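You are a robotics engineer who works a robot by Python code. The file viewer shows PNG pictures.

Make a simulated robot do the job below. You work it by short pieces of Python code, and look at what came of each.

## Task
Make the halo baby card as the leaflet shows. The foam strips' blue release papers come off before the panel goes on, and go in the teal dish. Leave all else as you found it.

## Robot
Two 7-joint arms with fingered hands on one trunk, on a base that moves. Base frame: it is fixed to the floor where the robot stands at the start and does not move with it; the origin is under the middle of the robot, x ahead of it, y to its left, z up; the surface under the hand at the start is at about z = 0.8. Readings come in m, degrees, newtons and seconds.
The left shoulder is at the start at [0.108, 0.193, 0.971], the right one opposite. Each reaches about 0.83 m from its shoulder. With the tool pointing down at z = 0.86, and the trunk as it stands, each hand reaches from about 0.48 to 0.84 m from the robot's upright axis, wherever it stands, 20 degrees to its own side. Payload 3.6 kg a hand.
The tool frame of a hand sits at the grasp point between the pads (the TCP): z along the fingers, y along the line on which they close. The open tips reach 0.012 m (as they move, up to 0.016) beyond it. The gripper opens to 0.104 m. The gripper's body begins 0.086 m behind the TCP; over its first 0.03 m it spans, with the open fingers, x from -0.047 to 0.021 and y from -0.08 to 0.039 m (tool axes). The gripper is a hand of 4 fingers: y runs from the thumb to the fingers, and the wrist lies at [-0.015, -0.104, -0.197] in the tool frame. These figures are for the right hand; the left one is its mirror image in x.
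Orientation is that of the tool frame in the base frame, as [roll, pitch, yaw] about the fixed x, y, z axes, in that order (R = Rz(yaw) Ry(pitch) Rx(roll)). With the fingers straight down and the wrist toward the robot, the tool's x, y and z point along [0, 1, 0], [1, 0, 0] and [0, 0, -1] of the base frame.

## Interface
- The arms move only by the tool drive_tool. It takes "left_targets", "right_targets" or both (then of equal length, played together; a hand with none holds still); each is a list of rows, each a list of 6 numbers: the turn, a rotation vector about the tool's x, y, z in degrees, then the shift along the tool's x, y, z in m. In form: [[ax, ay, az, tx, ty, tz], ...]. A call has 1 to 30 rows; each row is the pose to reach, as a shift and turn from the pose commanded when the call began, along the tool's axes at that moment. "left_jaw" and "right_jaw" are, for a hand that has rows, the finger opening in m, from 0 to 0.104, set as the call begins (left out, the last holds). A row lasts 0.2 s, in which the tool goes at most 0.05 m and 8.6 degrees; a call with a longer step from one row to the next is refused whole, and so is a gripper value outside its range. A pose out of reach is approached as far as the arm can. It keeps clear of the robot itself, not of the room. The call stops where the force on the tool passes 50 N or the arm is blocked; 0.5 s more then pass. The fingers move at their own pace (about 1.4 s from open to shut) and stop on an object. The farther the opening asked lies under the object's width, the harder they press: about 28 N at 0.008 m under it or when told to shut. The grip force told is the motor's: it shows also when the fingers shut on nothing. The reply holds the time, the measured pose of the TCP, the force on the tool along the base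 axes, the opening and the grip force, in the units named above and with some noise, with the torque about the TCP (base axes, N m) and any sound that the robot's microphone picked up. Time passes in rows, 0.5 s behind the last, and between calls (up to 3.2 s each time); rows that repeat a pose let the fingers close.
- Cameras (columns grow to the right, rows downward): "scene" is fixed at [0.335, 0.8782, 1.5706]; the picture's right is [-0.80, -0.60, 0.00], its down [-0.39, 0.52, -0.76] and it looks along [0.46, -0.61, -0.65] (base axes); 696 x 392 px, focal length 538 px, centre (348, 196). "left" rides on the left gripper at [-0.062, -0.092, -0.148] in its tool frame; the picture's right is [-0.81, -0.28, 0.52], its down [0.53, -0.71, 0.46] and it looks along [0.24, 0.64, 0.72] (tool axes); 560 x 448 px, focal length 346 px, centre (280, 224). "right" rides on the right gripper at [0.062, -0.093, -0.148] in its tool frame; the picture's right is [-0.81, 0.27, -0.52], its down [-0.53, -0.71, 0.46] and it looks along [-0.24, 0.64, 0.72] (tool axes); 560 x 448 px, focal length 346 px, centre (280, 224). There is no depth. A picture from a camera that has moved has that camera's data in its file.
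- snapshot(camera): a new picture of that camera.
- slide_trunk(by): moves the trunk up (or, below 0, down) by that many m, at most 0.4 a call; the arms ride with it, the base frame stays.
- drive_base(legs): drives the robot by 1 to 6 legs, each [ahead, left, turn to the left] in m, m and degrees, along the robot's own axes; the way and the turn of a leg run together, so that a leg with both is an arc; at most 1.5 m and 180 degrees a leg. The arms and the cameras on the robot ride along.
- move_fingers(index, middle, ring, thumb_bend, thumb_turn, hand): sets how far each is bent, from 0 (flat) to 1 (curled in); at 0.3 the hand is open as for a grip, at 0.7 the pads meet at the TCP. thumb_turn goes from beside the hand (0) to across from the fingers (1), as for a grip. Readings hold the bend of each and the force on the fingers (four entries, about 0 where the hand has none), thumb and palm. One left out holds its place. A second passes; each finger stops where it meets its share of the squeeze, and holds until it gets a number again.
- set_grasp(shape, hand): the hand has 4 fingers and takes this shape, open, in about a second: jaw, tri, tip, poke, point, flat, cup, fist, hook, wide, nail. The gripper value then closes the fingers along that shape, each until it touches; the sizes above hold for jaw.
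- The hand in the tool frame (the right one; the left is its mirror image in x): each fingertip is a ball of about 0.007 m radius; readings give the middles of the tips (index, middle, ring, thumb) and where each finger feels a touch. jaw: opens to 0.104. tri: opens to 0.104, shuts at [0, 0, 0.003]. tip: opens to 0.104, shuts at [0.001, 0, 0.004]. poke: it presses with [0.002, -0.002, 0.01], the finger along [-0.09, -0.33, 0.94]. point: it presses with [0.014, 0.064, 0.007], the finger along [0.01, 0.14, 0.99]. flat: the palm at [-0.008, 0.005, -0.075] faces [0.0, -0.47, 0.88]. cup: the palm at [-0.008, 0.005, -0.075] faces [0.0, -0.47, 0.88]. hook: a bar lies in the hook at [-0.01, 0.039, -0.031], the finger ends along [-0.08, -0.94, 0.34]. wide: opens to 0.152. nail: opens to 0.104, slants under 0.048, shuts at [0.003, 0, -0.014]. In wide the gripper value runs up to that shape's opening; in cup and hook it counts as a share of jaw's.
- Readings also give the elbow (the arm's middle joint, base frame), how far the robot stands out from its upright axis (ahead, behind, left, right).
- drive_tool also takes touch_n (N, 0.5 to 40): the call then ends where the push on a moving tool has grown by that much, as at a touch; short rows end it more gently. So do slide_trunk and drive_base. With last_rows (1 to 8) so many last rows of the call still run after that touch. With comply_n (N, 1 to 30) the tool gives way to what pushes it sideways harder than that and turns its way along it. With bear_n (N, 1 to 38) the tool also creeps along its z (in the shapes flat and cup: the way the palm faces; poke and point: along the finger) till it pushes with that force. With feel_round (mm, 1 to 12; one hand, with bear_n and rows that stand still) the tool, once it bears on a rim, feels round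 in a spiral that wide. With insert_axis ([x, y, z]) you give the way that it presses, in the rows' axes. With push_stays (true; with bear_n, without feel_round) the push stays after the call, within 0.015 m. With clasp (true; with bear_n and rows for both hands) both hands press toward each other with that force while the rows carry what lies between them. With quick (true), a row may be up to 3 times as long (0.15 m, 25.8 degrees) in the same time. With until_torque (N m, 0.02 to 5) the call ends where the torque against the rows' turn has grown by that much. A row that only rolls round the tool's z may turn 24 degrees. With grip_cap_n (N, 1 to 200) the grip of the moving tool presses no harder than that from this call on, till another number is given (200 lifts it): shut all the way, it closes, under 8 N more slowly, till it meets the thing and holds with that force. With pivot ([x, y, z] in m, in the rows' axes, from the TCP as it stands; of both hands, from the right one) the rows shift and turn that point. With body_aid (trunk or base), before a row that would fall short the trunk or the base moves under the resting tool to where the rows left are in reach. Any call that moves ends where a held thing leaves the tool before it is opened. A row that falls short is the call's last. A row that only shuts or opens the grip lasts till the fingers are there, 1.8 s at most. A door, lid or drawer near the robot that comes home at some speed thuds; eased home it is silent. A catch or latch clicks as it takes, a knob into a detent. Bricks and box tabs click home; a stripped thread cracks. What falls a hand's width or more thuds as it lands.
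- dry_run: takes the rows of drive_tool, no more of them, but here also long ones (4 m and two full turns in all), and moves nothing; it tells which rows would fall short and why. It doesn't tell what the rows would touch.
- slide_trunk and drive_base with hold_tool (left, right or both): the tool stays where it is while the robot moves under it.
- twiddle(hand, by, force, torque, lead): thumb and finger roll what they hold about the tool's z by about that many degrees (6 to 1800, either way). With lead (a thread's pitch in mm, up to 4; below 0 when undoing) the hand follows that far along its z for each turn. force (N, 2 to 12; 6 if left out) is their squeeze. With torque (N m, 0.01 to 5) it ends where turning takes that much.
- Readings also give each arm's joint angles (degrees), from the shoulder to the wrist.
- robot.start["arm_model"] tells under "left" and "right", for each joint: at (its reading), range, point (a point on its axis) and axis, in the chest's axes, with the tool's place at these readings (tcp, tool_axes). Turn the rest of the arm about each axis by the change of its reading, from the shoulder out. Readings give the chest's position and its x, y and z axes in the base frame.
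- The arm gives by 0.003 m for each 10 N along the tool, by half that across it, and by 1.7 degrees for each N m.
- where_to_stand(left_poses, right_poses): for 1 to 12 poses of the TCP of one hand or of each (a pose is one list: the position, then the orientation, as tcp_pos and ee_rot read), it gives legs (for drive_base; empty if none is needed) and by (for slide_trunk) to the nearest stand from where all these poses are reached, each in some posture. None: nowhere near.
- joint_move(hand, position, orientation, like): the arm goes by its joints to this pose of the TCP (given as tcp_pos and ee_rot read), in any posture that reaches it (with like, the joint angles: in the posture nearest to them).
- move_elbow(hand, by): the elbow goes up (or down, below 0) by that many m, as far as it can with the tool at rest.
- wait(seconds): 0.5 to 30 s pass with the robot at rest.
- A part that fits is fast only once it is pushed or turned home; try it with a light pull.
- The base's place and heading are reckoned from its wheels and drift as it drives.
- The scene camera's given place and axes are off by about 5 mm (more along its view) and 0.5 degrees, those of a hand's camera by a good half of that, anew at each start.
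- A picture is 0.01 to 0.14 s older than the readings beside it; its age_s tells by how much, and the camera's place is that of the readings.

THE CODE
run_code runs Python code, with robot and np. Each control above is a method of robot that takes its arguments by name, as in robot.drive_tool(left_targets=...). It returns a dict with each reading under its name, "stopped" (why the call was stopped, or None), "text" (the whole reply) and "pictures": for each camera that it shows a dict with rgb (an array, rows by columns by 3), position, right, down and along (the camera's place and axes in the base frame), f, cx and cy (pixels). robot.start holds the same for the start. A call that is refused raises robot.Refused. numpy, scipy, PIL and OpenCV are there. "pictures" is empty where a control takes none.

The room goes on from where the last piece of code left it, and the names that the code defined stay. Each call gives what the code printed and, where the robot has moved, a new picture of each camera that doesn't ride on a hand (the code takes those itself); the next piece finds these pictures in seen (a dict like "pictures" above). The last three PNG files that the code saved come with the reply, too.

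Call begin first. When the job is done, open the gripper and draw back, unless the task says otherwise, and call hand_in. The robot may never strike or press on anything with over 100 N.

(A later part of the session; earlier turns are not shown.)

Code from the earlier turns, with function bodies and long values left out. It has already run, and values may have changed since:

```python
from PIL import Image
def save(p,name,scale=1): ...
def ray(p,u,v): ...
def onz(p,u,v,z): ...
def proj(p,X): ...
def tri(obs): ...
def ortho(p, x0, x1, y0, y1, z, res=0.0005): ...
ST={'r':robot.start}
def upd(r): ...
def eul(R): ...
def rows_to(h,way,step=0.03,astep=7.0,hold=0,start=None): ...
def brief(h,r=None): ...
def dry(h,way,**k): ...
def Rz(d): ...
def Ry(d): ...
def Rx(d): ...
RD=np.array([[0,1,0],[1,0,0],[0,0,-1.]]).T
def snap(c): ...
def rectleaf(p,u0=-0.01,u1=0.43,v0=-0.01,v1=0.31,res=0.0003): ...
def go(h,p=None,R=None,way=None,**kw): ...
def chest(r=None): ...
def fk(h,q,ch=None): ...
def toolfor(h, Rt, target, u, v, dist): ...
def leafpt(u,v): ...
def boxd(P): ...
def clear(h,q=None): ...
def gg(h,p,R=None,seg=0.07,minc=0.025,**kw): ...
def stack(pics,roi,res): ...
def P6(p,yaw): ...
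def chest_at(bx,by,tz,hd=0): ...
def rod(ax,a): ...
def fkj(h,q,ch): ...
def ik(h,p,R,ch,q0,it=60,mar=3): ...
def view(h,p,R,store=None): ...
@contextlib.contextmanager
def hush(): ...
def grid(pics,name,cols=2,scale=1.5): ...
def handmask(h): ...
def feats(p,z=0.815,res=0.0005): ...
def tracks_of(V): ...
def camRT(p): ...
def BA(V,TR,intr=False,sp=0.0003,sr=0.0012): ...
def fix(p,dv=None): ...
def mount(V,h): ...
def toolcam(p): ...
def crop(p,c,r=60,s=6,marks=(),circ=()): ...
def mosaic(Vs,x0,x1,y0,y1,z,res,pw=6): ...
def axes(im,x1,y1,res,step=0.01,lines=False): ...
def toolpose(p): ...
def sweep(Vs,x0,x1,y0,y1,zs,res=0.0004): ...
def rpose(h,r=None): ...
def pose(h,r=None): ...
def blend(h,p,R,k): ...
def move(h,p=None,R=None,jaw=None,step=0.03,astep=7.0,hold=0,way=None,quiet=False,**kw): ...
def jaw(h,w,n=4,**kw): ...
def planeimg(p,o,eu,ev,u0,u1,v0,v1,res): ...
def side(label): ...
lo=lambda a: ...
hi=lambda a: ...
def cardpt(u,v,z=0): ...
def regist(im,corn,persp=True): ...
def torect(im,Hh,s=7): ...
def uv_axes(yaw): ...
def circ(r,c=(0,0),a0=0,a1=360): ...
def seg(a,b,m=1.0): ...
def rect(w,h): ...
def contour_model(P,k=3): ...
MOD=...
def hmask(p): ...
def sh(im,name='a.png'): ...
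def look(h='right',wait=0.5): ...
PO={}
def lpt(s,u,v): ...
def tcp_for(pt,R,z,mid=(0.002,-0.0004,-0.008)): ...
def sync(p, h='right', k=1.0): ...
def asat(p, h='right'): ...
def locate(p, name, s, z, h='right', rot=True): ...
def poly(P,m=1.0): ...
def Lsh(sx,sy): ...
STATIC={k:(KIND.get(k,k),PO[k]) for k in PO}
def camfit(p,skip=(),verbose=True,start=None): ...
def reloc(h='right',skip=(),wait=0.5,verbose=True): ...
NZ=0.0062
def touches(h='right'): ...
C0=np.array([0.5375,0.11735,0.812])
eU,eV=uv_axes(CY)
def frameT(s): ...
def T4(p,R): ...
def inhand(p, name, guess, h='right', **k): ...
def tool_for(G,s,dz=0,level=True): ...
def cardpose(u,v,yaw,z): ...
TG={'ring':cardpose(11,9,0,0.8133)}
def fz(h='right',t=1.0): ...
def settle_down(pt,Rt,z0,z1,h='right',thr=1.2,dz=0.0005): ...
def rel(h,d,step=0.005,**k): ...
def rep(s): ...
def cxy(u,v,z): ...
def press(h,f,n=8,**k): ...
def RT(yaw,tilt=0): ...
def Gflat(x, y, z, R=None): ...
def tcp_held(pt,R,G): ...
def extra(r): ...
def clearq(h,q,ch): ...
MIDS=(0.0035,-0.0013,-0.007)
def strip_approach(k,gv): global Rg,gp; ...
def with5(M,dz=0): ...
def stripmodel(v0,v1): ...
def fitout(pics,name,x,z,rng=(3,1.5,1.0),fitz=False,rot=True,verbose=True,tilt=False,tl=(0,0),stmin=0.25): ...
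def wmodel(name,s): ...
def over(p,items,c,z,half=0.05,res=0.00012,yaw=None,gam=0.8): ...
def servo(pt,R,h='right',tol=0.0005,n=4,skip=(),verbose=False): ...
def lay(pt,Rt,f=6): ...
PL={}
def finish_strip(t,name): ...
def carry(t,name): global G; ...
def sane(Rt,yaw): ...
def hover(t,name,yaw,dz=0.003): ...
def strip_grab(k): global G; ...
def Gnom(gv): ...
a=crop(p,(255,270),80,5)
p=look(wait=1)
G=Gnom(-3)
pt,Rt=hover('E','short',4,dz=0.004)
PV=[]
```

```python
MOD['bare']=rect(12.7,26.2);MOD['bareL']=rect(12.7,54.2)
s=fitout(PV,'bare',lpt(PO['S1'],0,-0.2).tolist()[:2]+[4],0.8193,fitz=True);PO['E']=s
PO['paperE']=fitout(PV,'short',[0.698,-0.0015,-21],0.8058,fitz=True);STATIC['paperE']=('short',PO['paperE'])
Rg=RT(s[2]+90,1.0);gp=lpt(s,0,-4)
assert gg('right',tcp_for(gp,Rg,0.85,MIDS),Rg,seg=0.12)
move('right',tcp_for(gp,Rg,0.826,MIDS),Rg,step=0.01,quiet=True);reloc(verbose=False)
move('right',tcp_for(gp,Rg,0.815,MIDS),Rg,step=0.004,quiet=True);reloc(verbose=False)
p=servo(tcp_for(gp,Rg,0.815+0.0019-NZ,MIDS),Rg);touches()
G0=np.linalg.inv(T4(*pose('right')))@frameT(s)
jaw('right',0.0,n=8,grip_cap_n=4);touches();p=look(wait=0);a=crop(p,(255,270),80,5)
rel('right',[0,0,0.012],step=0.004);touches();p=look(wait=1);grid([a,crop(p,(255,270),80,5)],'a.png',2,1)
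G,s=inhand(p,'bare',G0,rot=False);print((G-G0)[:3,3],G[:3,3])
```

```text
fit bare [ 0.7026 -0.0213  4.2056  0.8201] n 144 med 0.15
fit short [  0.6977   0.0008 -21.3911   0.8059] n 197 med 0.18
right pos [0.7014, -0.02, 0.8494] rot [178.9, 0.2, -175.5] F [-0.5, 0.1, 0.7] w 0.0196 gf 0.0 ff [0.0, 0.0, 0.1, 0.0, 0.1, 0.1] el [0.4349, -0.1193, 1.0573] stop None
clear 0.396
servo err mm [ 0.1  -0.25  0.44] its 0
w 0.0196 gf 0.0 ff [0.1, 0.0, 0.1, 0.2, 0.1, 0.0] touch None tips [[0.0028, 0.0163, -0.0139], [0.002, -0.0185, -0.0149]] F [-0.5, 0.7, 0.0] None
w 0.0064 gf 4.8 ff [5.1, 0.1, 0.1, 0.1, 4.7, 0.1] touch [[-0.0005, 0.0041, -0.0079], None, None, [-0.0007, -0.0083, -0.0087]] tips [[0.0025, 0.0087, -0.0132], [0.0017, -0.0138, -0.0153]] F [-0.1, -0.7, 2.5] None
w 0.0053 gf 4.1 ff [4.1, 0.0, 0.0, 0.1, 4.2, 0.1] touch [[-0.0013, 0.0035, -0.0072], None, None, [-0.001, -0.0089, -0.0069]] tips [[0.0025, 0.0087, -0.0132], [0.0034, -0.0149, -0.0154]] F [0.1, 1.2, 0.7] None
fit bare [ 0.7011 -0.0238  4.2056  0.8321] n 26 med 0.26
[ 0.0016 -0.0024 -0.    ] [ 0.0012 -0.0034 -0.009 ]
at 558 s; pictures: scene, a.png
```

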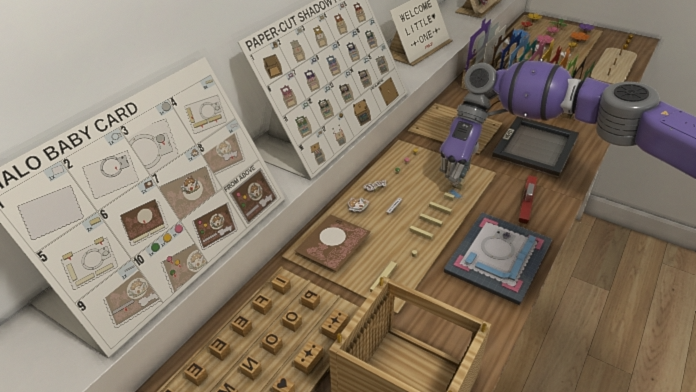

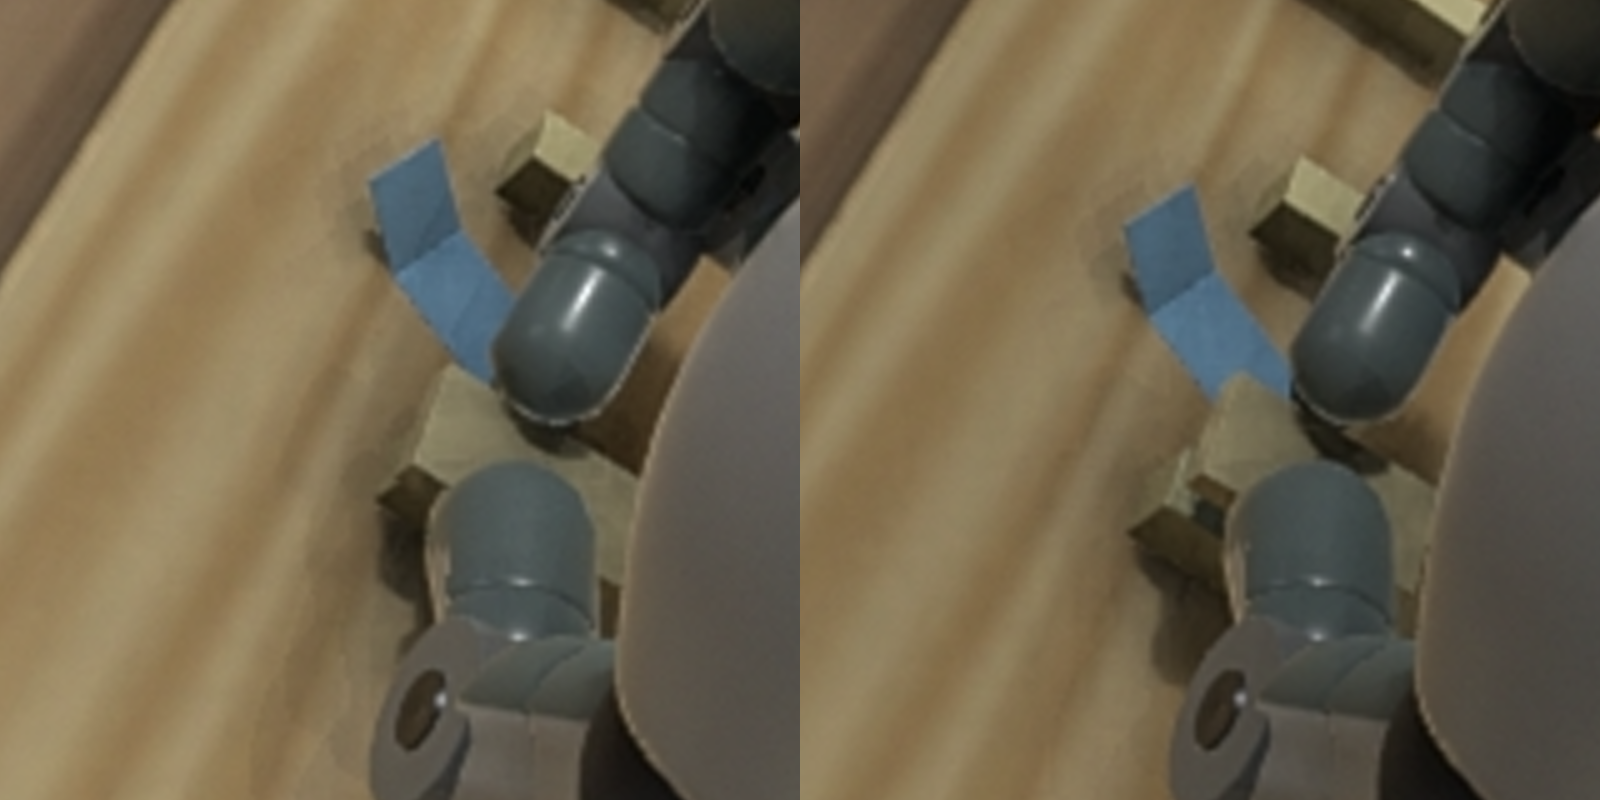

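```python
G=Gnom(0);G[:3,3]=[0.0003,-0.0023,-0.0076]
TG['E']=cardpose(49.3,41,-90,0.8165)
rel('right',[0,0,0.03],step=0.008)
pt,Rt=hover('E','bare',4,dz=0.003)
```

```text
[0.5843 0.0709 0.8089] [179.     0.    94.05]
off nominal 0.0 deg
right pos [0.585, 0.0707, 0.8395] rot [178.7, -0.2, 93.8] F [0.3, -0.3, 0.8] w 0.0053 gf 3.7 ff [4.3, 0.0, 0.1, 0.1, 4.4, 0.1] el [0.3627, -0.2058, 1.1149] stop None
clear 0.253
servo err mm [-0.18  0.49  0.39] its 0
w 0.0053 gf 3.8 ff [4.5, 0.1, 0.1, 0.1, 4.5, 0.1] touch [[-0.0012, 0.0042, -0.0066], None, None, [-0.0024, -0.0086, -0.0071]] tips [[0.0025, 0.0087, -0.0132], [0.003, -0.0137, -0.0142]] F [-0.2, -1.0, 0.6] None
at 567 s; pictures: scene, b.png
```

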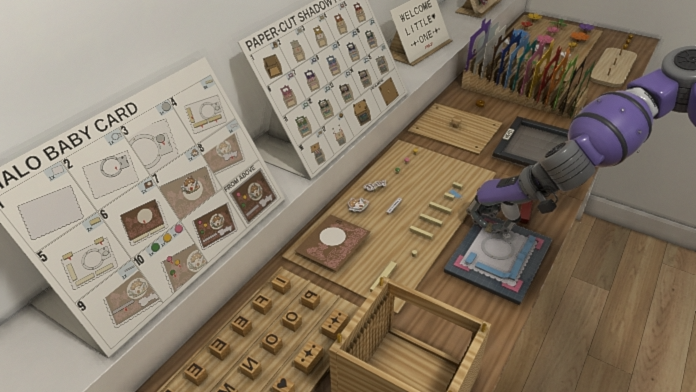

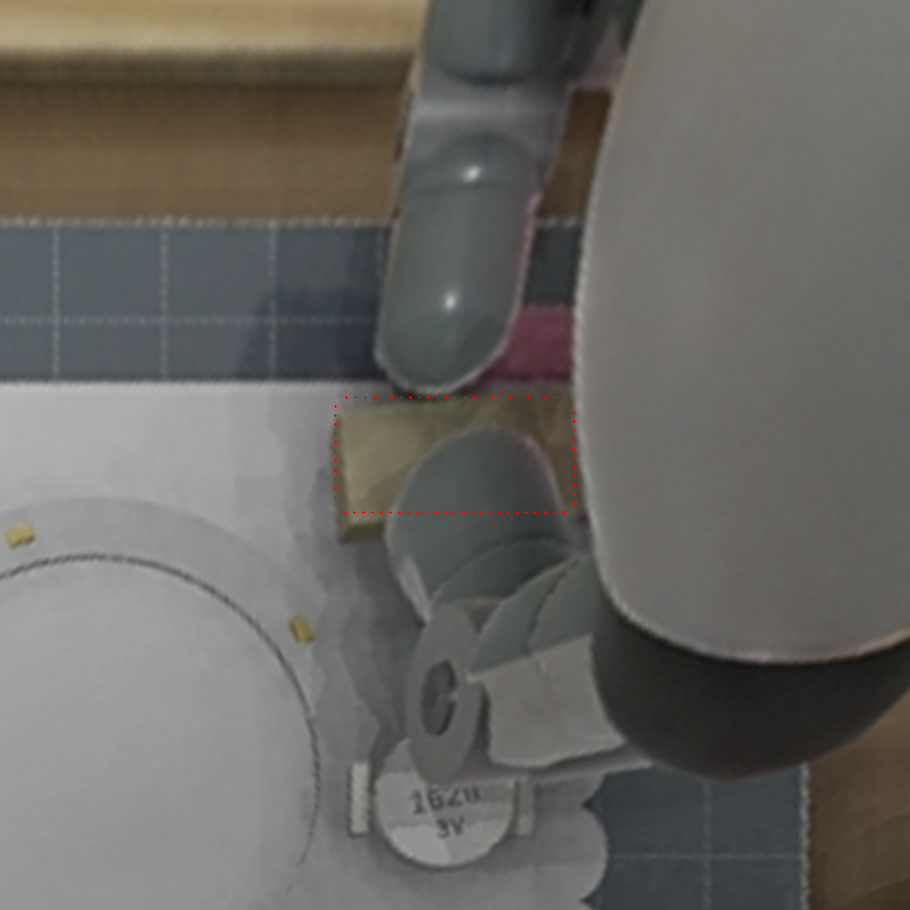

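```python
Rt=Rz(-1.8)@Rt;move('right',None,Rt,quiet=True)
p=lay(pt,Rt)
r=press('right',5,6);print(extra(r)[1:])
rel('right',[0,0,0.0015]);r=jaw('right',0.013,n=5);touches()
for i in range(3): rel('right',[0,0,0.002]);touches()
rel('right',[0,0,0.02],step=0.005)
gg('right',[0.555,0.03,0.88],RT(15)@Rx(-8));p=reloc()
s=fitout(p,'bare',TG['E'][:3],0.8165);print(rep(s));PL['E']=s;STATIC['E']=('bare',s)
f1=fitout(p,'card',PO['card'][:3],0.8122);f2=fitout(p,'pinkc',PO['pinkc'][:3],0.8131)
sh(over(p,[('bare',TG['E'])],C0,0.8165,half=0.09,res=0.00015),'b.png');CardBefore=p
```

```text
z 0.8115 [0.3, -0.3, 0.4] [4.5, 0.0, 0.1, 0.1, 4.5, 0.0] []
z 0.8107 [0.9, -0.1, -0.2] [4.3, 0.0, 0.0, 0.0, 4.3, 0.1] []
z 0.8099 [-0.8, 0.1, -0.5] [4.3, 0.0, 0.0, 0.0, 4.3, 0.0] []
z 0.8091 [-0.7, 0.2, 1.1] [4.7, 0.1, 0.1, 0.1, 5.0, 0.0] []
z 0.8083 [-1.1, -0.1, 2.9] [4.9, 0.1, 0.0, 0.0, 5.3, 0.1] []
camfit n 1011 d [ 0.69 -0.75 -2.03 -0.56  0.65 -0.09] sd [0.09 0.16 0.13] tool [0.5844 0.0712 0.8094] cmd [0.5841 0.0714 0.8083]
w 0.0061 gf 4.4 ff [6.2, 0.1, 0.1, 0.0, 6.9, 0.1] touch [[-0.0002, 0.0055, -0.0062], None, None, [0.0001, -0.008, -0.0077]] tips [[0.0036, 0.0094, -0.0128], [0.002, -0.0129, -0.0151]] F [-1.1, -0.6, 4.5] None
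[0.5832, 0.0709, 0.8076] []
[]
w 0.0143 gf 0.2 ff [1.9, 0.0, 0.0, 0.0, 1.9, 0.1] touch [[0.0021, 0.0127, -0.0057], None, None, [0.001, -0.0212, -0.008]] tips [[0.003, 0.0124, -0.0127], [0.0017, -0.0172, -0.0148]] F [-0.8, 0.2, 4.7] None
w 0.014 gf 0.1 ff [0.7, 0.0, 0.1, 0.0, 0.8, 0.1] touch [[0.0016, 0.013, -0.006], None, None, [0.0017, -0.0204, -0.0084]] tips [[0.0025, 0.0128, -0.0121], [0.0017, -0.0172, -0.0148]] F [0.1, 0.0, 1.2] None
w 0.0148 gf 0.2 ff [0.1, 0.1, 0.0, 0.0, 0.0, 0.1] touch None tips [[0.0038, 0.0143, -0.013], [0.0017, -0.0172, -0.0148]] F [-0.3, 0.5, -0.6] None
w 0.0142 gf 0.0 ff [0.0, 0.1, 0.0, 0.1, 0.1, 0.0] touch None tips [[0.0033, 0.0146, -0.0135], [0.0016, -0.0159, -0.0157]] F [0.5, 0.1, 0.9] None
right pos [0.5565, 0.031, 0.8788] rot [172.1, -0.3, 105.0] F [-0.3, -0.1, 0.4] w 0.0142 gf 0.0 ff [0.0, 0.0, 0.0, 0.0, 0.0, 0.0] el [0.2791, -0.2593, 1.1003] stop None
clear 0.309
camfit n 2049 d [ 1.23 -0.5  -1.48  0.1   1.31  0.13] sd [0.11 0.18 0.18] tool [0.5575 0.0312 0.8782] cmd [0.5554 0.0303 0.8796]
fit bare [  0.5824   0.0703 -84.9356   0.8165] n 65 med 0.15
u 50.1 v 41.4 yaw -89.0
fit card [0.5376 0.1172 4.0326 0.8122] n 393 med 0.31
fit pinkc [0.5381 0.1178 4.0597 0.8131] n 216 med 0.16
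at 579 s; pictures: scene, b.png
```

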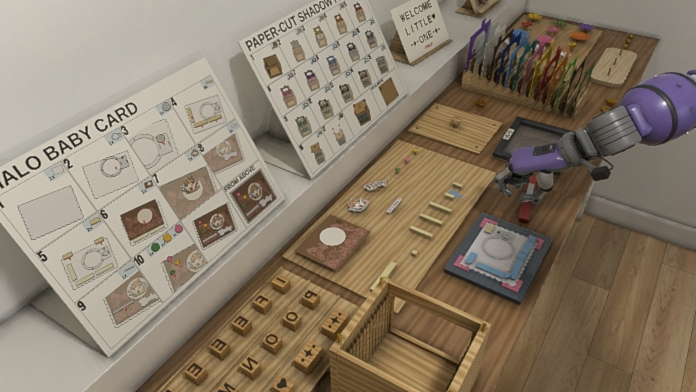

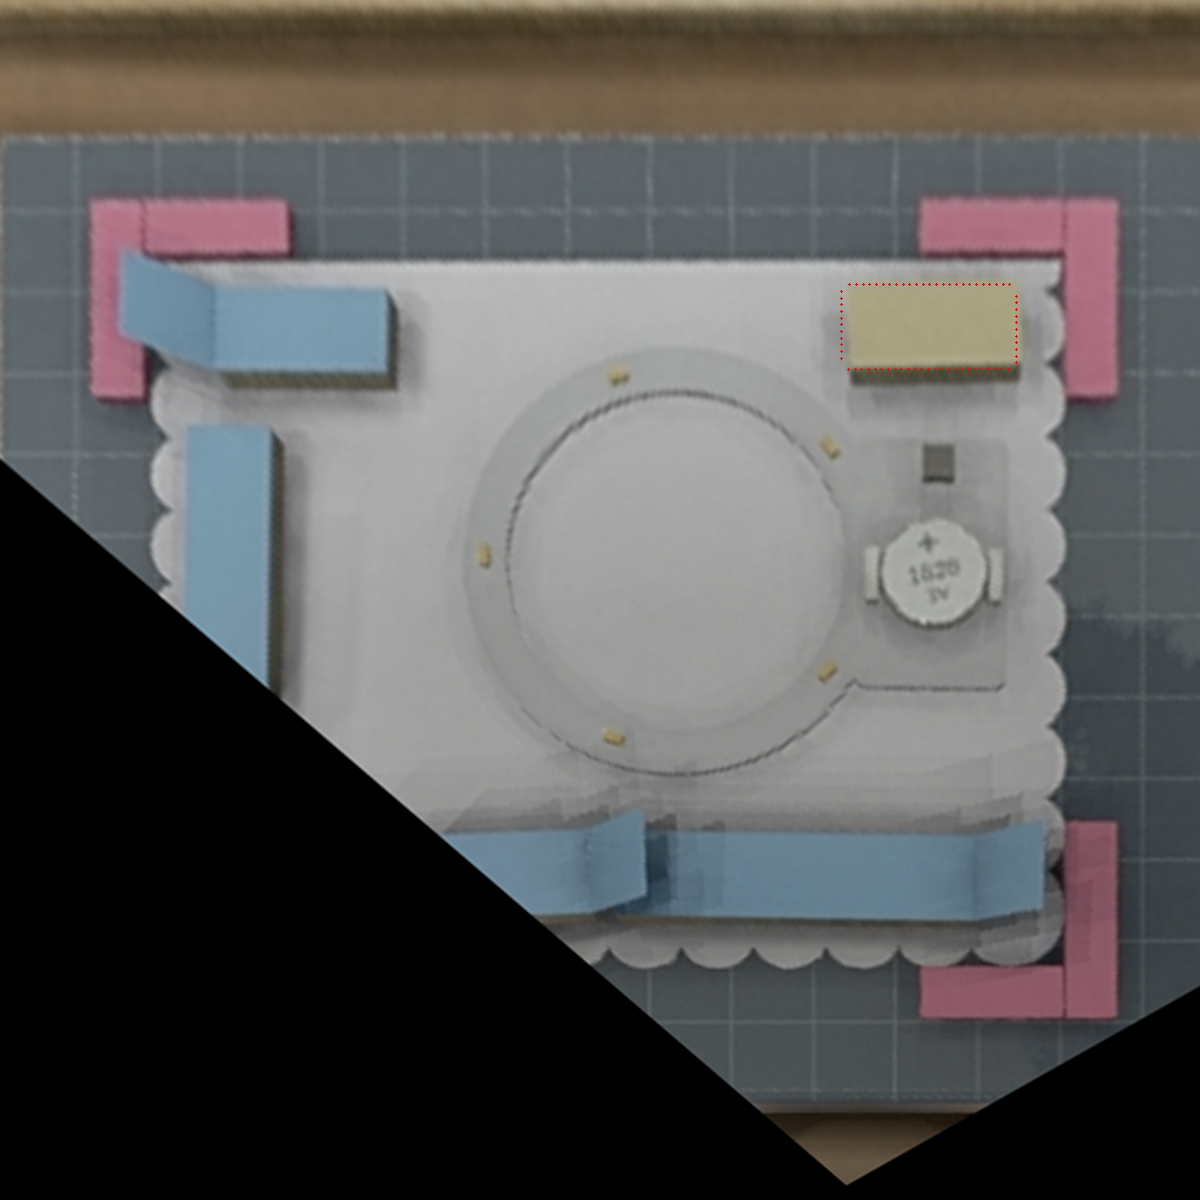

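```python
s=PO['paperE'];gp=lpt(s,0,-21);Rg=RT(78,0)
assert gg('right',[gp[0],gp[1],0.87],Rg,seg=0.12)
upd(robot.set_grasp(shape='tip',hand='right'));jaw('right',0.018,n=8,grip_cap_n=2);touches()
MIDT=(0.0005,-0.0008,0.003);TZ=0.0108
move('right',tcp_for(gp,Rg,0.835,MIDT),Rg,step=0.01,quiet=True);p=reloc()
f=fitout(p,'short',s[:3],s[3])
p=servo(tcp_for(gp,Rg,0.8053+TZ+0.004,MIDT),Rg)
move('right',tcp_for(gp,Rg,0.8053+TZ+0.0006,MIDT),Rg,step=0.001,quiet=True);p=reloc();touches()
tc=toolcam(p);tp=p['tips'][[0,3]]
sh(crop(p,(270,285),70,6,proj(tc,tp),[(proj(tc,t),345.6*r/((t-tc['position'])@tc['along'])) for t,r in zip(tp,(0.0064,0.008))]))
```

```text
right pos [0.6776, 0.0073, 0.8696] rot [179.9, 0.2, 167.7] F [0.1, 1.3, -1.2] w 0.0142 gf 0.1 ff [0.0, 0.0, 0.0, 0.0, 0.0, 0.0] el [0.3923, -0.1793, 1.087] stop None
clear 0.364
w 0.0192 gf 0.0 ff [0.0, 0.0, 0.0, 0.1, 0.0, 0.1] touch None tips [[0.0018, 0.0157, 0.0039], [0.0001, -0.0165, 0.0028]] F [0.5, 0.4, -0.4] None
camfit n 1606 d [-1.37  0.35 -1.15 -0.07  0.39 -0.21] sd [0.15 0.15 0.18] tool [0.6773 0.0079 0.8352] cmd [0.6782 0.0089 0.8348]
fit short [  0.6983   0.002  -18.9861   0.8059] n 14 med 0.17
servo err mm [-0.35 -0.05  0.13] its 1
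camfit n 1576 d [ 0.12  0.34 -0.35  0.62 -0.02  0.51] sd [0.14 0.14 0.15] tool [0.6788 0.0094 0.8186] cmd [0.6788 0.0091 0.8167]
w 0.0185 gf 1.9 ff [2.9, 0.1, 0.0, 0.0, 2.9, 0.0] touch [[-0.004, 0.0169, 0.0026], None, None, [0.0039, -0.0198, 0.0128]] tips [[0.0013, 0.0138, 0.0029], [0.0014, -0.0173, 0.0029]] F [-3.2, -0.3, 4.9] None
at 594 s; pictures: scene, a.png
```

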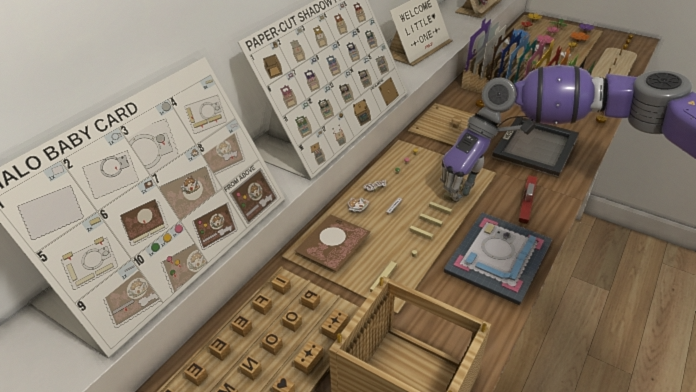

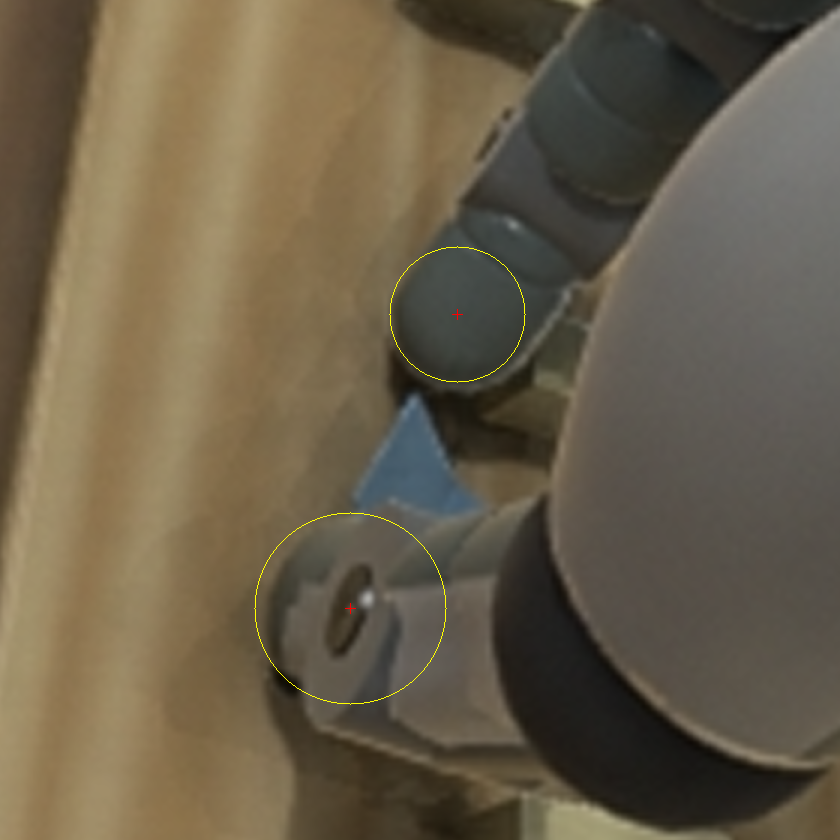

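```python
rel('right',[0,0,0.04],step=0.006)
upd(robot.set_grasp(shape='poke',hand='right'));touches();print(ST['r']['right_fingertips'])
STATIC.pop('paperE')
Rk=RT(70,0);PK=(0.002,-0.002,0.01)
gp=lpt(s,0,-6)
assert gg('right',tcp_for(gp,Rk,0.845,PK),Rk)
p=reloc();save(p,'a.png',2)
```

```text
right pos [0.6784, 0.0117, 0.8177] rot [-179.7, -0.3, 167.8] F [-2.9, -0.9, 1.7] w 0.0162 gf 0.0 ff [3.9, 0.1, 0.0, 0.0, 0.6, 0.1] el [0.3962, -0.1739, 1.0576] stop stopped in row 2 (right hand): the held thing left the tool; the commanded pose is now the measured one
w 0.0 gf 0.0 ff [2.7, 0.0, 0.0, 0.0, 0.0, 0.1] touch [[0.0049, 0.0113, 0.0131], None, None, None] tips [[0.002, 0.0072, 0.0048], [0.01, 0.0009, -0.0391]] F [0.1, 1.3, 2.5] None
[[0.002, 0.0072, 0.0048], [-0.0091, -0.0044, -0.0424], [-0.0246, -0.0071, -0.0512], [0.01, 0.0009, -0.0391]]
right pos [0.6948, 0.005, 0.8448] rot [-179.4, -0.2, 159.9] F [0.2, -0.6, -0.2] w 0.0 gf 0.0 ff [0.1, 0.0, 0.0, 0.1, 0.1, 0.0] el [0.3928, -0.1754, 1.0692] stop None
clear 0.363
camfit n 1499 d [-1.21  1.79 -0.47  0.63 -0.86 -0.03] sd [0.15 0.17 0.2 ] tool [0.6943 0.0043 0.8449] cmd [0.6947 0.0044 0.8449]
at 598 s; pictures: scene, a.png
```

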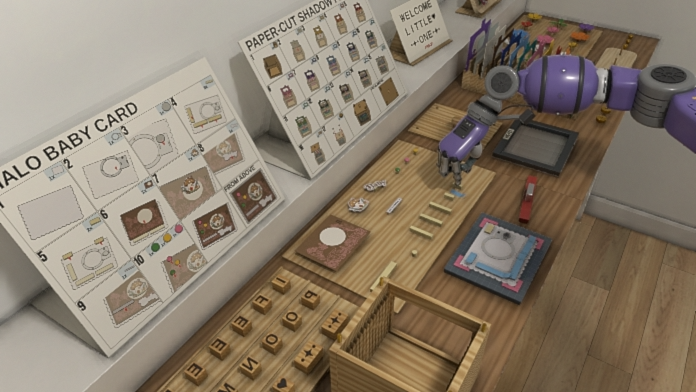

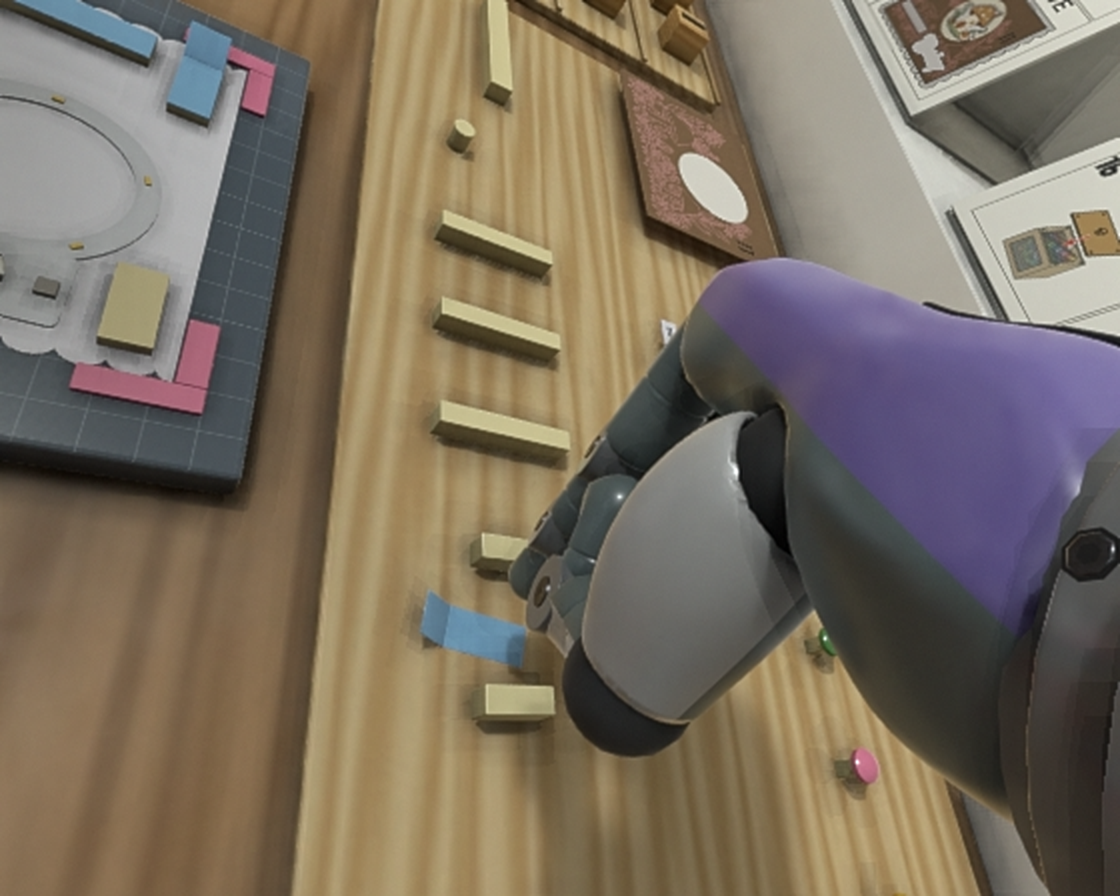

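```python
def rel(h,d,step=0.005,ok=False,**k):
    pc,Rc=pose(h);r=move(h,pc+np.array(d),Rc,step=step,quiet=True,**k)
    assert ok or not r['stopped'],r['stopped']
    return r
c1=onz(p,443/2,625/2,0.806);c2=onz(p,523/2,648/2,0.806);d=c2-c1;yw=np.degrees(np.arctan2(d[1],d[0]));c=c1+d/np.linalg.norm(d)*0.0136
s=fitout(p,'short',[c[0],c[1],yw],0.8059);PO['paperE']=s;print(lpt(s,0,-21))
upd(robot.set_grasp(shape='nail',hand='right'));jaw('right',0.019,n=8);touches()
sh(over(p,[('short',s)],s,0.806,half=0.045,res=0.0001))
```

```text
fit short [ 0.6961 -0.0019 -6.2114  0.8059] n 101 med 0.16
[0.6753 0.0004 0.    ]
w 0.0197 gf 0.0 ff [0.1, 0.0, 0.0, 0.0, 0.1, 0.1] touch None tips [[0.0032, 0.0167, -0.0145], [0.0018, -0.0177, -0.0153]] F [0.3, 0.5, -1.0] None
at 602 s; pictures: scene, a.png
```

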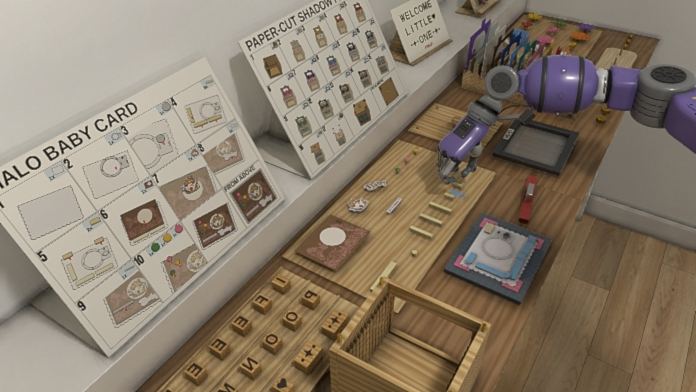

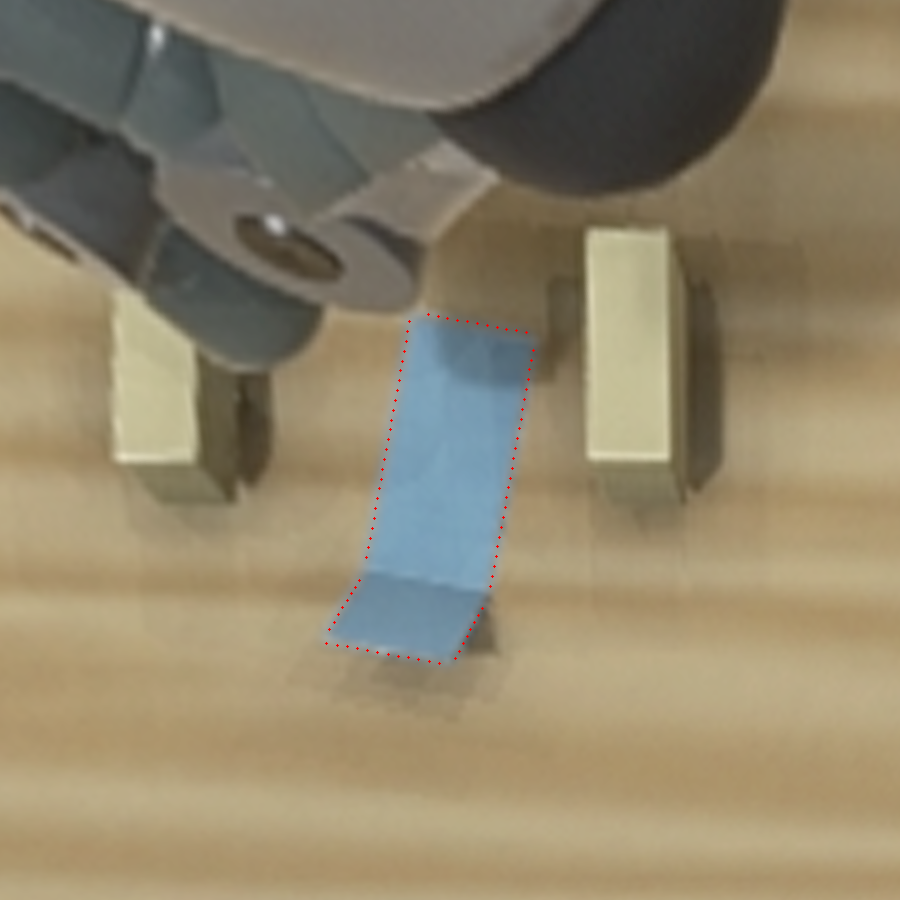

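```python
gp=lpt(s,0,-20.7);Rg=RT(85,1.5)
assert gg('right',tcp_for(gp,Rg,0.83,MIDS),Rg)
move('right',tcp_for(gp,Rg,0.812,MIDS),Rg,step=0.006,quiet=True);p=reloc(verbose=False)
move('right',tcp_for(gp,Rg,0.803,MIDS),Rg,step=0.003,quiet=True);p=reloc(verbose=False);touches()
p=servo(tcp_for(gp,Rg,0.8053-NZ+0.0007,MIDS),Rg);touches();ims=[crop(p,(270,285),50,6)]
jaw('right',0.0,n=10,grip_cap_n=1.5);touches();p=look(wait=0);ims.append(crop(p,(270,285),50,6))
rel('right',[0,0,0.005],step=0.002,ok=True);touches();p=look(wait=0);ims.append(crop(p,(270,285),50,6))
for i in range(3):
    p=look(wait=5);touches();ims.append(crop(p,(270,285),50,6))
grid(ims,'a.png',3,1)
```

```text
right pos [0.6786, 0.0009, 0.8291] rot [178.2, 0.0, 175.1] F [0.7, 0.5, 0.2] w 0.0197 gf 0.1 ff [0.0, 0.0, 0.1, 0.0, 0.0, 0.1] el [0.4024, -0.1665, 1.0544] stop None
clear 0.374
w 0.0197 gf 0.0 ff [0.0, 0.1, 0.1, 0.0, 0.0, 0.1] touch None tips [[0.0032, 0.0167, -0.0145], [0.0018, -0.0177, -0.0153]] F [1.7, 0.3, 0.5] None
servo err mm [-0.29  0.35 -0.15] its 0
w 0.0198 gf 0.0 ff [0.0, 0.1, 0.0, 0.0, 0.4, 0.1] touch [None, None, None, [0.0022, -0.0184, -0.0077]] tips [[0.0032, 0.0167, -0.0145], [0.0018, -0.017, -0.0144]] F [0.2, -0.5, 0.7] None
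w 0.0002 gf 1.4 ff [0.1, 0.0, 0.1, 0.0, 0.0, 0.1] touch None tips [[0.0044, 0.0046, -0.0136], [0.0031, -0.0081, -0.0148]] F [0.4, 0.6, 1.7] None
w 0.0002 gf 2.0 ff [0.0, 0.1, 0.0, 0.0, 0.0, 0.0] touch None tips [[0.0044, 0.0046, -0.0136], [0.0031, -0.0081, -0.0148]] F [0.0, 0.7, 0.0] None
w 0.0002 gf 1.5 ff [0.1, 0.0, 0.0, 0.0, 0.0, 0.0] touch None tips [[0.0044, 0.0046, -0.0136], [0.0031, -0.0081, -0.0148]] F [0.4, -0.6, 0.0] None
w 0.0002 gf 1.7 ff [0.0, 0.0, 0.0, 0.1, 0.0, 0.1] touch None tips [[0.0044, 0.0046, -0.0136], [0.0031, -0.0081, -0.0148]] F [0.5, -0.8, -1.0] None
w 0.0002 gf 1.3 ff [0.0, 0.1, 0.0, 0.1, 0.0, 0.1] touch None tips [[0.0044, 0.0046, -0.0136], [0.0031, -0.0081, -0.0148]] F [-0.5, 0.0, -0.1] None
at 626 s; pictures: scene, a.png
```

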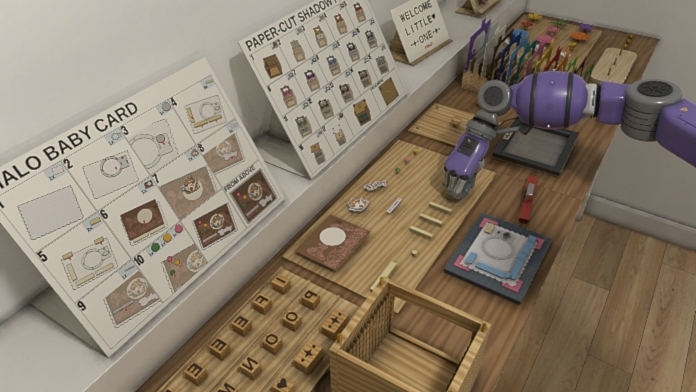

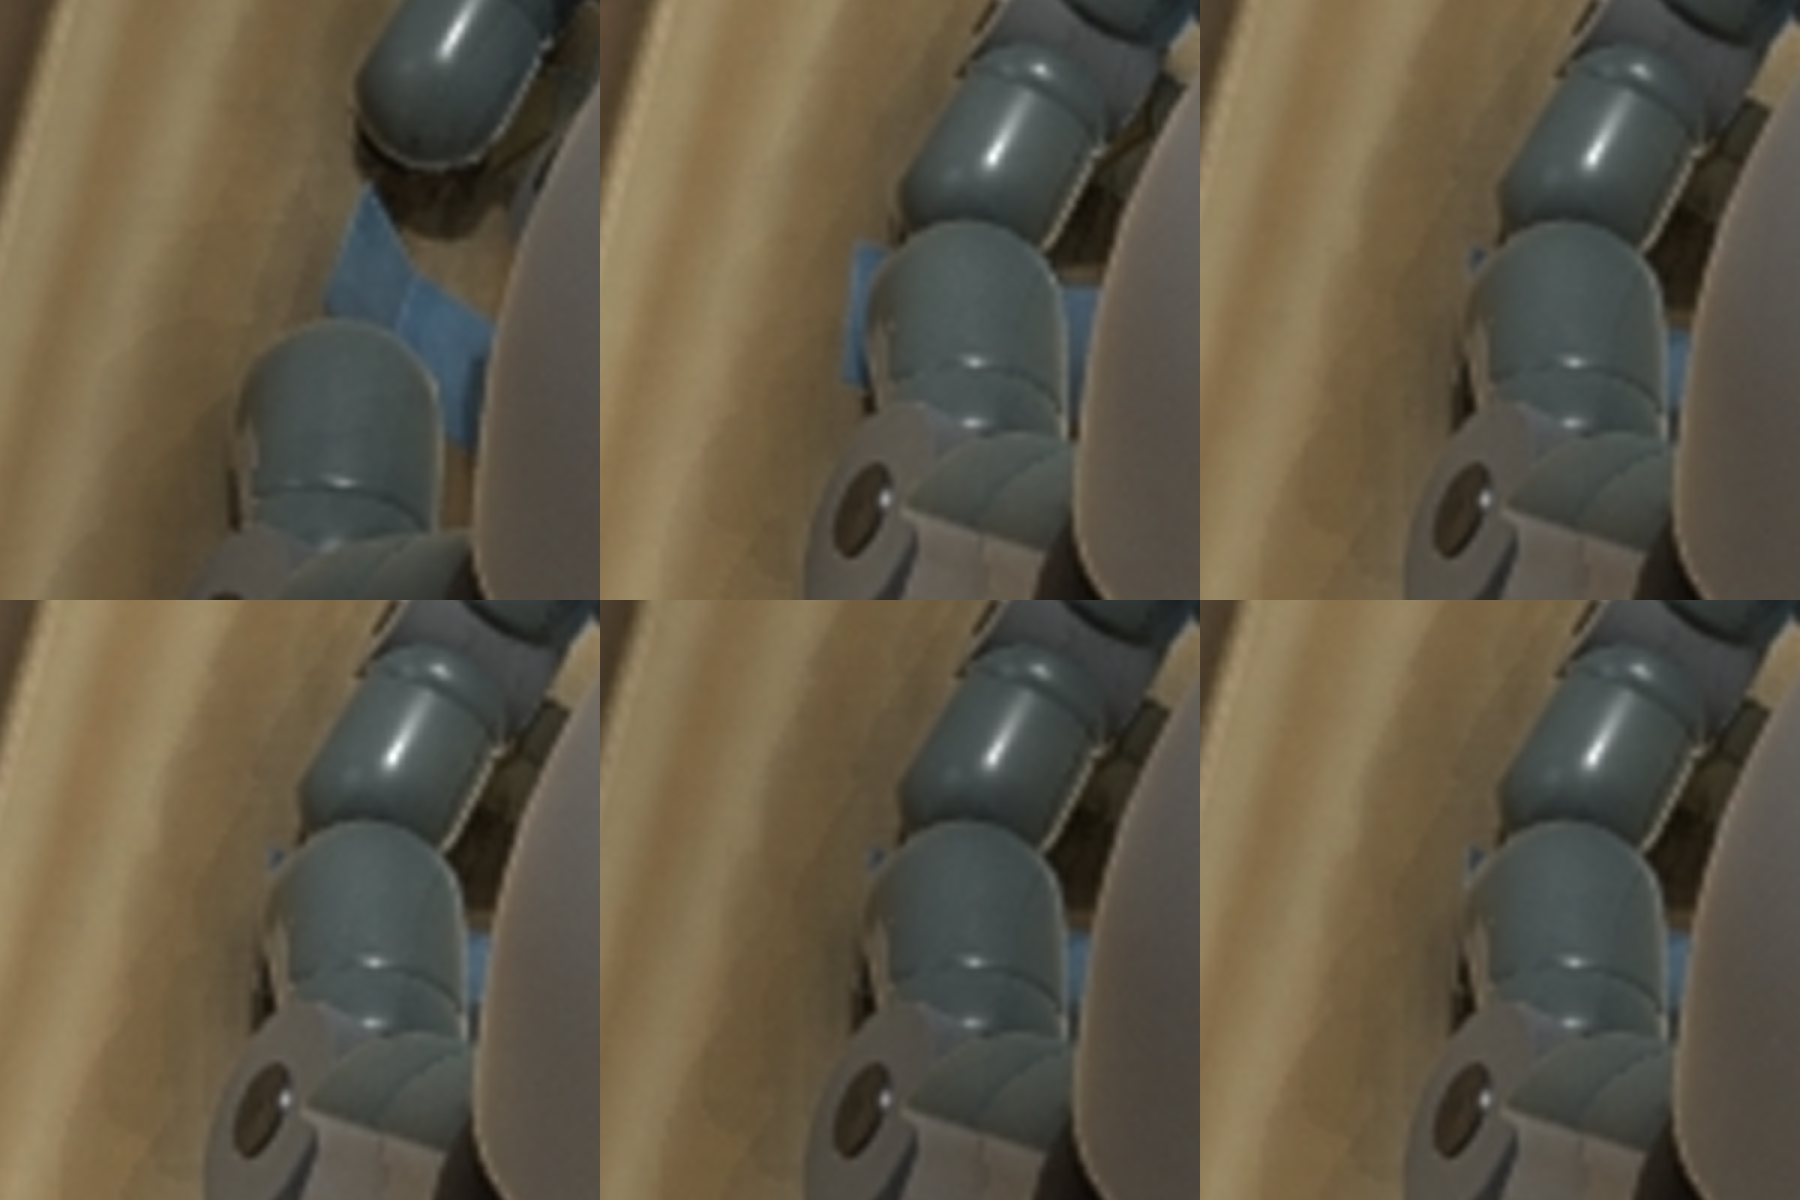

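```python
rel('right',[0,0,0.02],step=0.005,ok=True);jaw('right',0.02)
PV=[]
with hush():
  for pp,R_0 in [([0.715,-0.01,0.84],RT(94)),([0.69,-0.045,0.84],RT(20))]:
    if gg('right',pp,R_0,seg=0.12): PV.append(reloc(verbose=False))
grid([over(p,[],[0.69,0.0],0.806,half=0.045,res=0.0001) for p in PV],'b.png',2,1)
```

```text
at 635 s; pictures: scene, b.png
```

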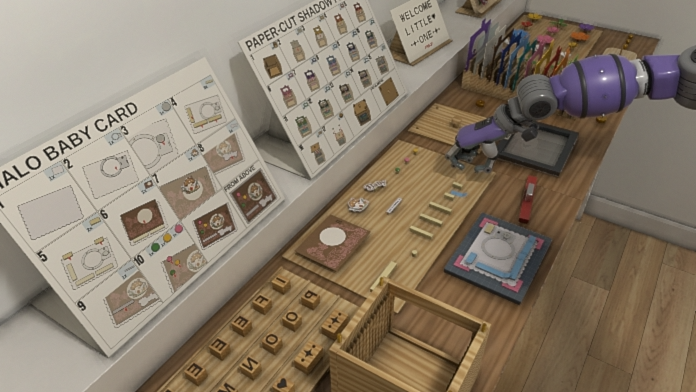

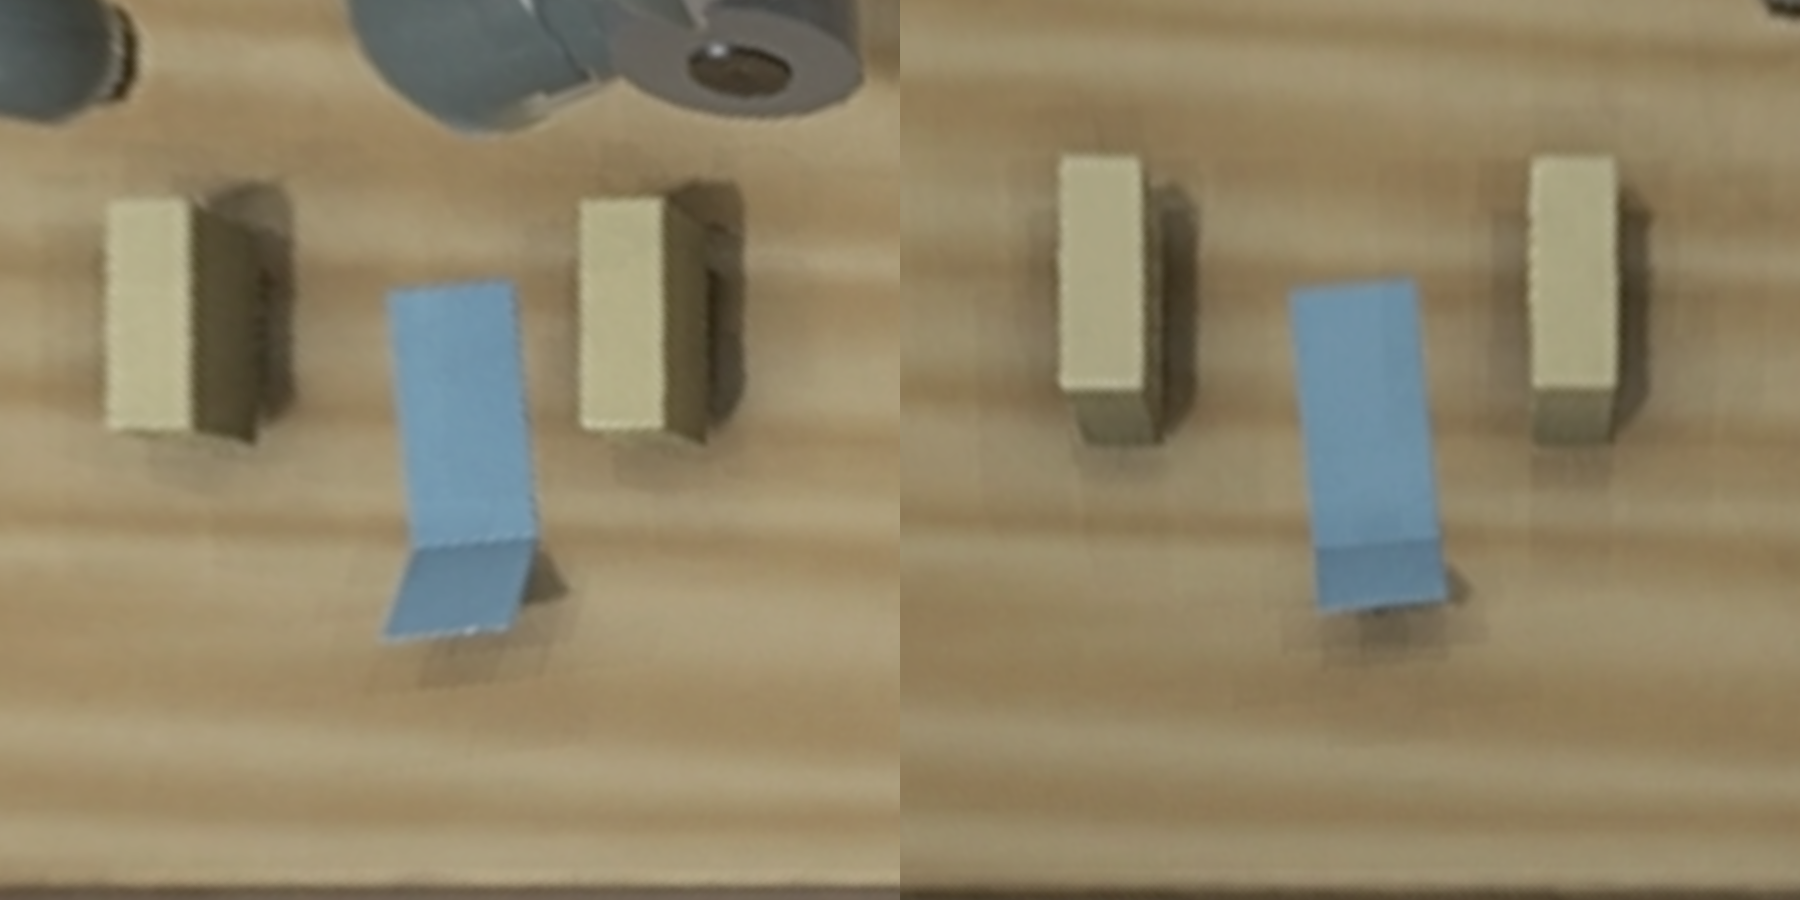

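```python
s=fitout(PV,'short',[0.694,-0.001,9],0.8059);PO['paperE']=s;STATIC['paperE']=('short',s)
GRV=np.array([0.003,-0.0018,-0.0089])
def tabpose(s,v0,flip=True,th=35,along=6.5,roll=2):
    # tool pose with the nail groove on the tab's plane; flip: the tab points to the tool's -x
    pt=lpt(s,0,v0-along*np.cos(np.radians(35.5)));pt[2]=s[3]+along*np.sin(np.radians(35.5))/1000
    R=(Rz(s[2]-90)@RD@Ry(-th) if flip else Rz(s[2]+90)@RD@Ry(th))@Rx(-roll)
    return pt-R@GRV,R
for k,v0 in [('B',-26.7),('A',-26.7),('D',-13.6),('C',-26.7)]:
    pt,Rt=tabpose(PL[k],v0);print(k,pt,eul(Rt))
    q,e,pts=ik('right',pt,Rt,chest(),[116,47,-69,106,58,-85,55],it=200);print('  ik',e,q.round(),pts[3],clearq('right',q,chest()))
gg('right',[0.55,0.04,0.88],RT(10),seg=0.12)
pt,Rt=tabpose(PL['B'],-26.7)
print(dry('right',[(pt+[0,0,0.05],Rt),(pt,Rt)]))
```

```text
fit short [ 0.6941 -0.001   9.7082  0.8059] n 202 med 0.20
B [0.5027 0.0453 0.815 ] [178.      35.      93.1156]
  ik 0.0 [ 124.   37. -112.  138.   38. -112.   85.] [ 0.4215 -0.1381  1.0622] 0.16766165612452016
A [0.5007 0.1036 0.815 ] [178.      35.      96.4199]
  ik 0.0 [ 128.   23. -114.  134.   45. -111.   92.] [ 0.452  -0.0733  1.0798] 0.11942965185119021
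D [0.5712 0.1908 0.815 ] [178.      35.     -86.9703]
  ik 0.08578380178557259 [ 114.   -7. -144.    5.  161. -112.  169.] [0.4543 0.0843 0.9982] 0.19947853102969426
C [0.493  0.1686 0.815 ] [178.      35.       3.2774]
  ik 0.0 [ 134.   -1. -122.   76.  118. -112.  142.] [0.4652 0.0542 1.1085] 0.018658104684477386
right pos [0.5507, 0.0408, 0.8793] rot [179.7, 0.0, 100.0] F [-0.8, 0.2, -0.7] w 0.0201 gf 0.0 ff [0.0, 0.0, 0.0, 0.0, 0.0, 0.0] el [0.3112, -0.2402, 1.1265] stop None
clear 0.290
every row is in reach
right fingertips at the last pose, as now bent (base frame): [[0.518, 0.058, 0.826], [0.495, 0.066, 0.858], [0.493, 0.057, 0.875], [0.483, 0.055, 0.826]]
at 637 s; pictures: scene
```

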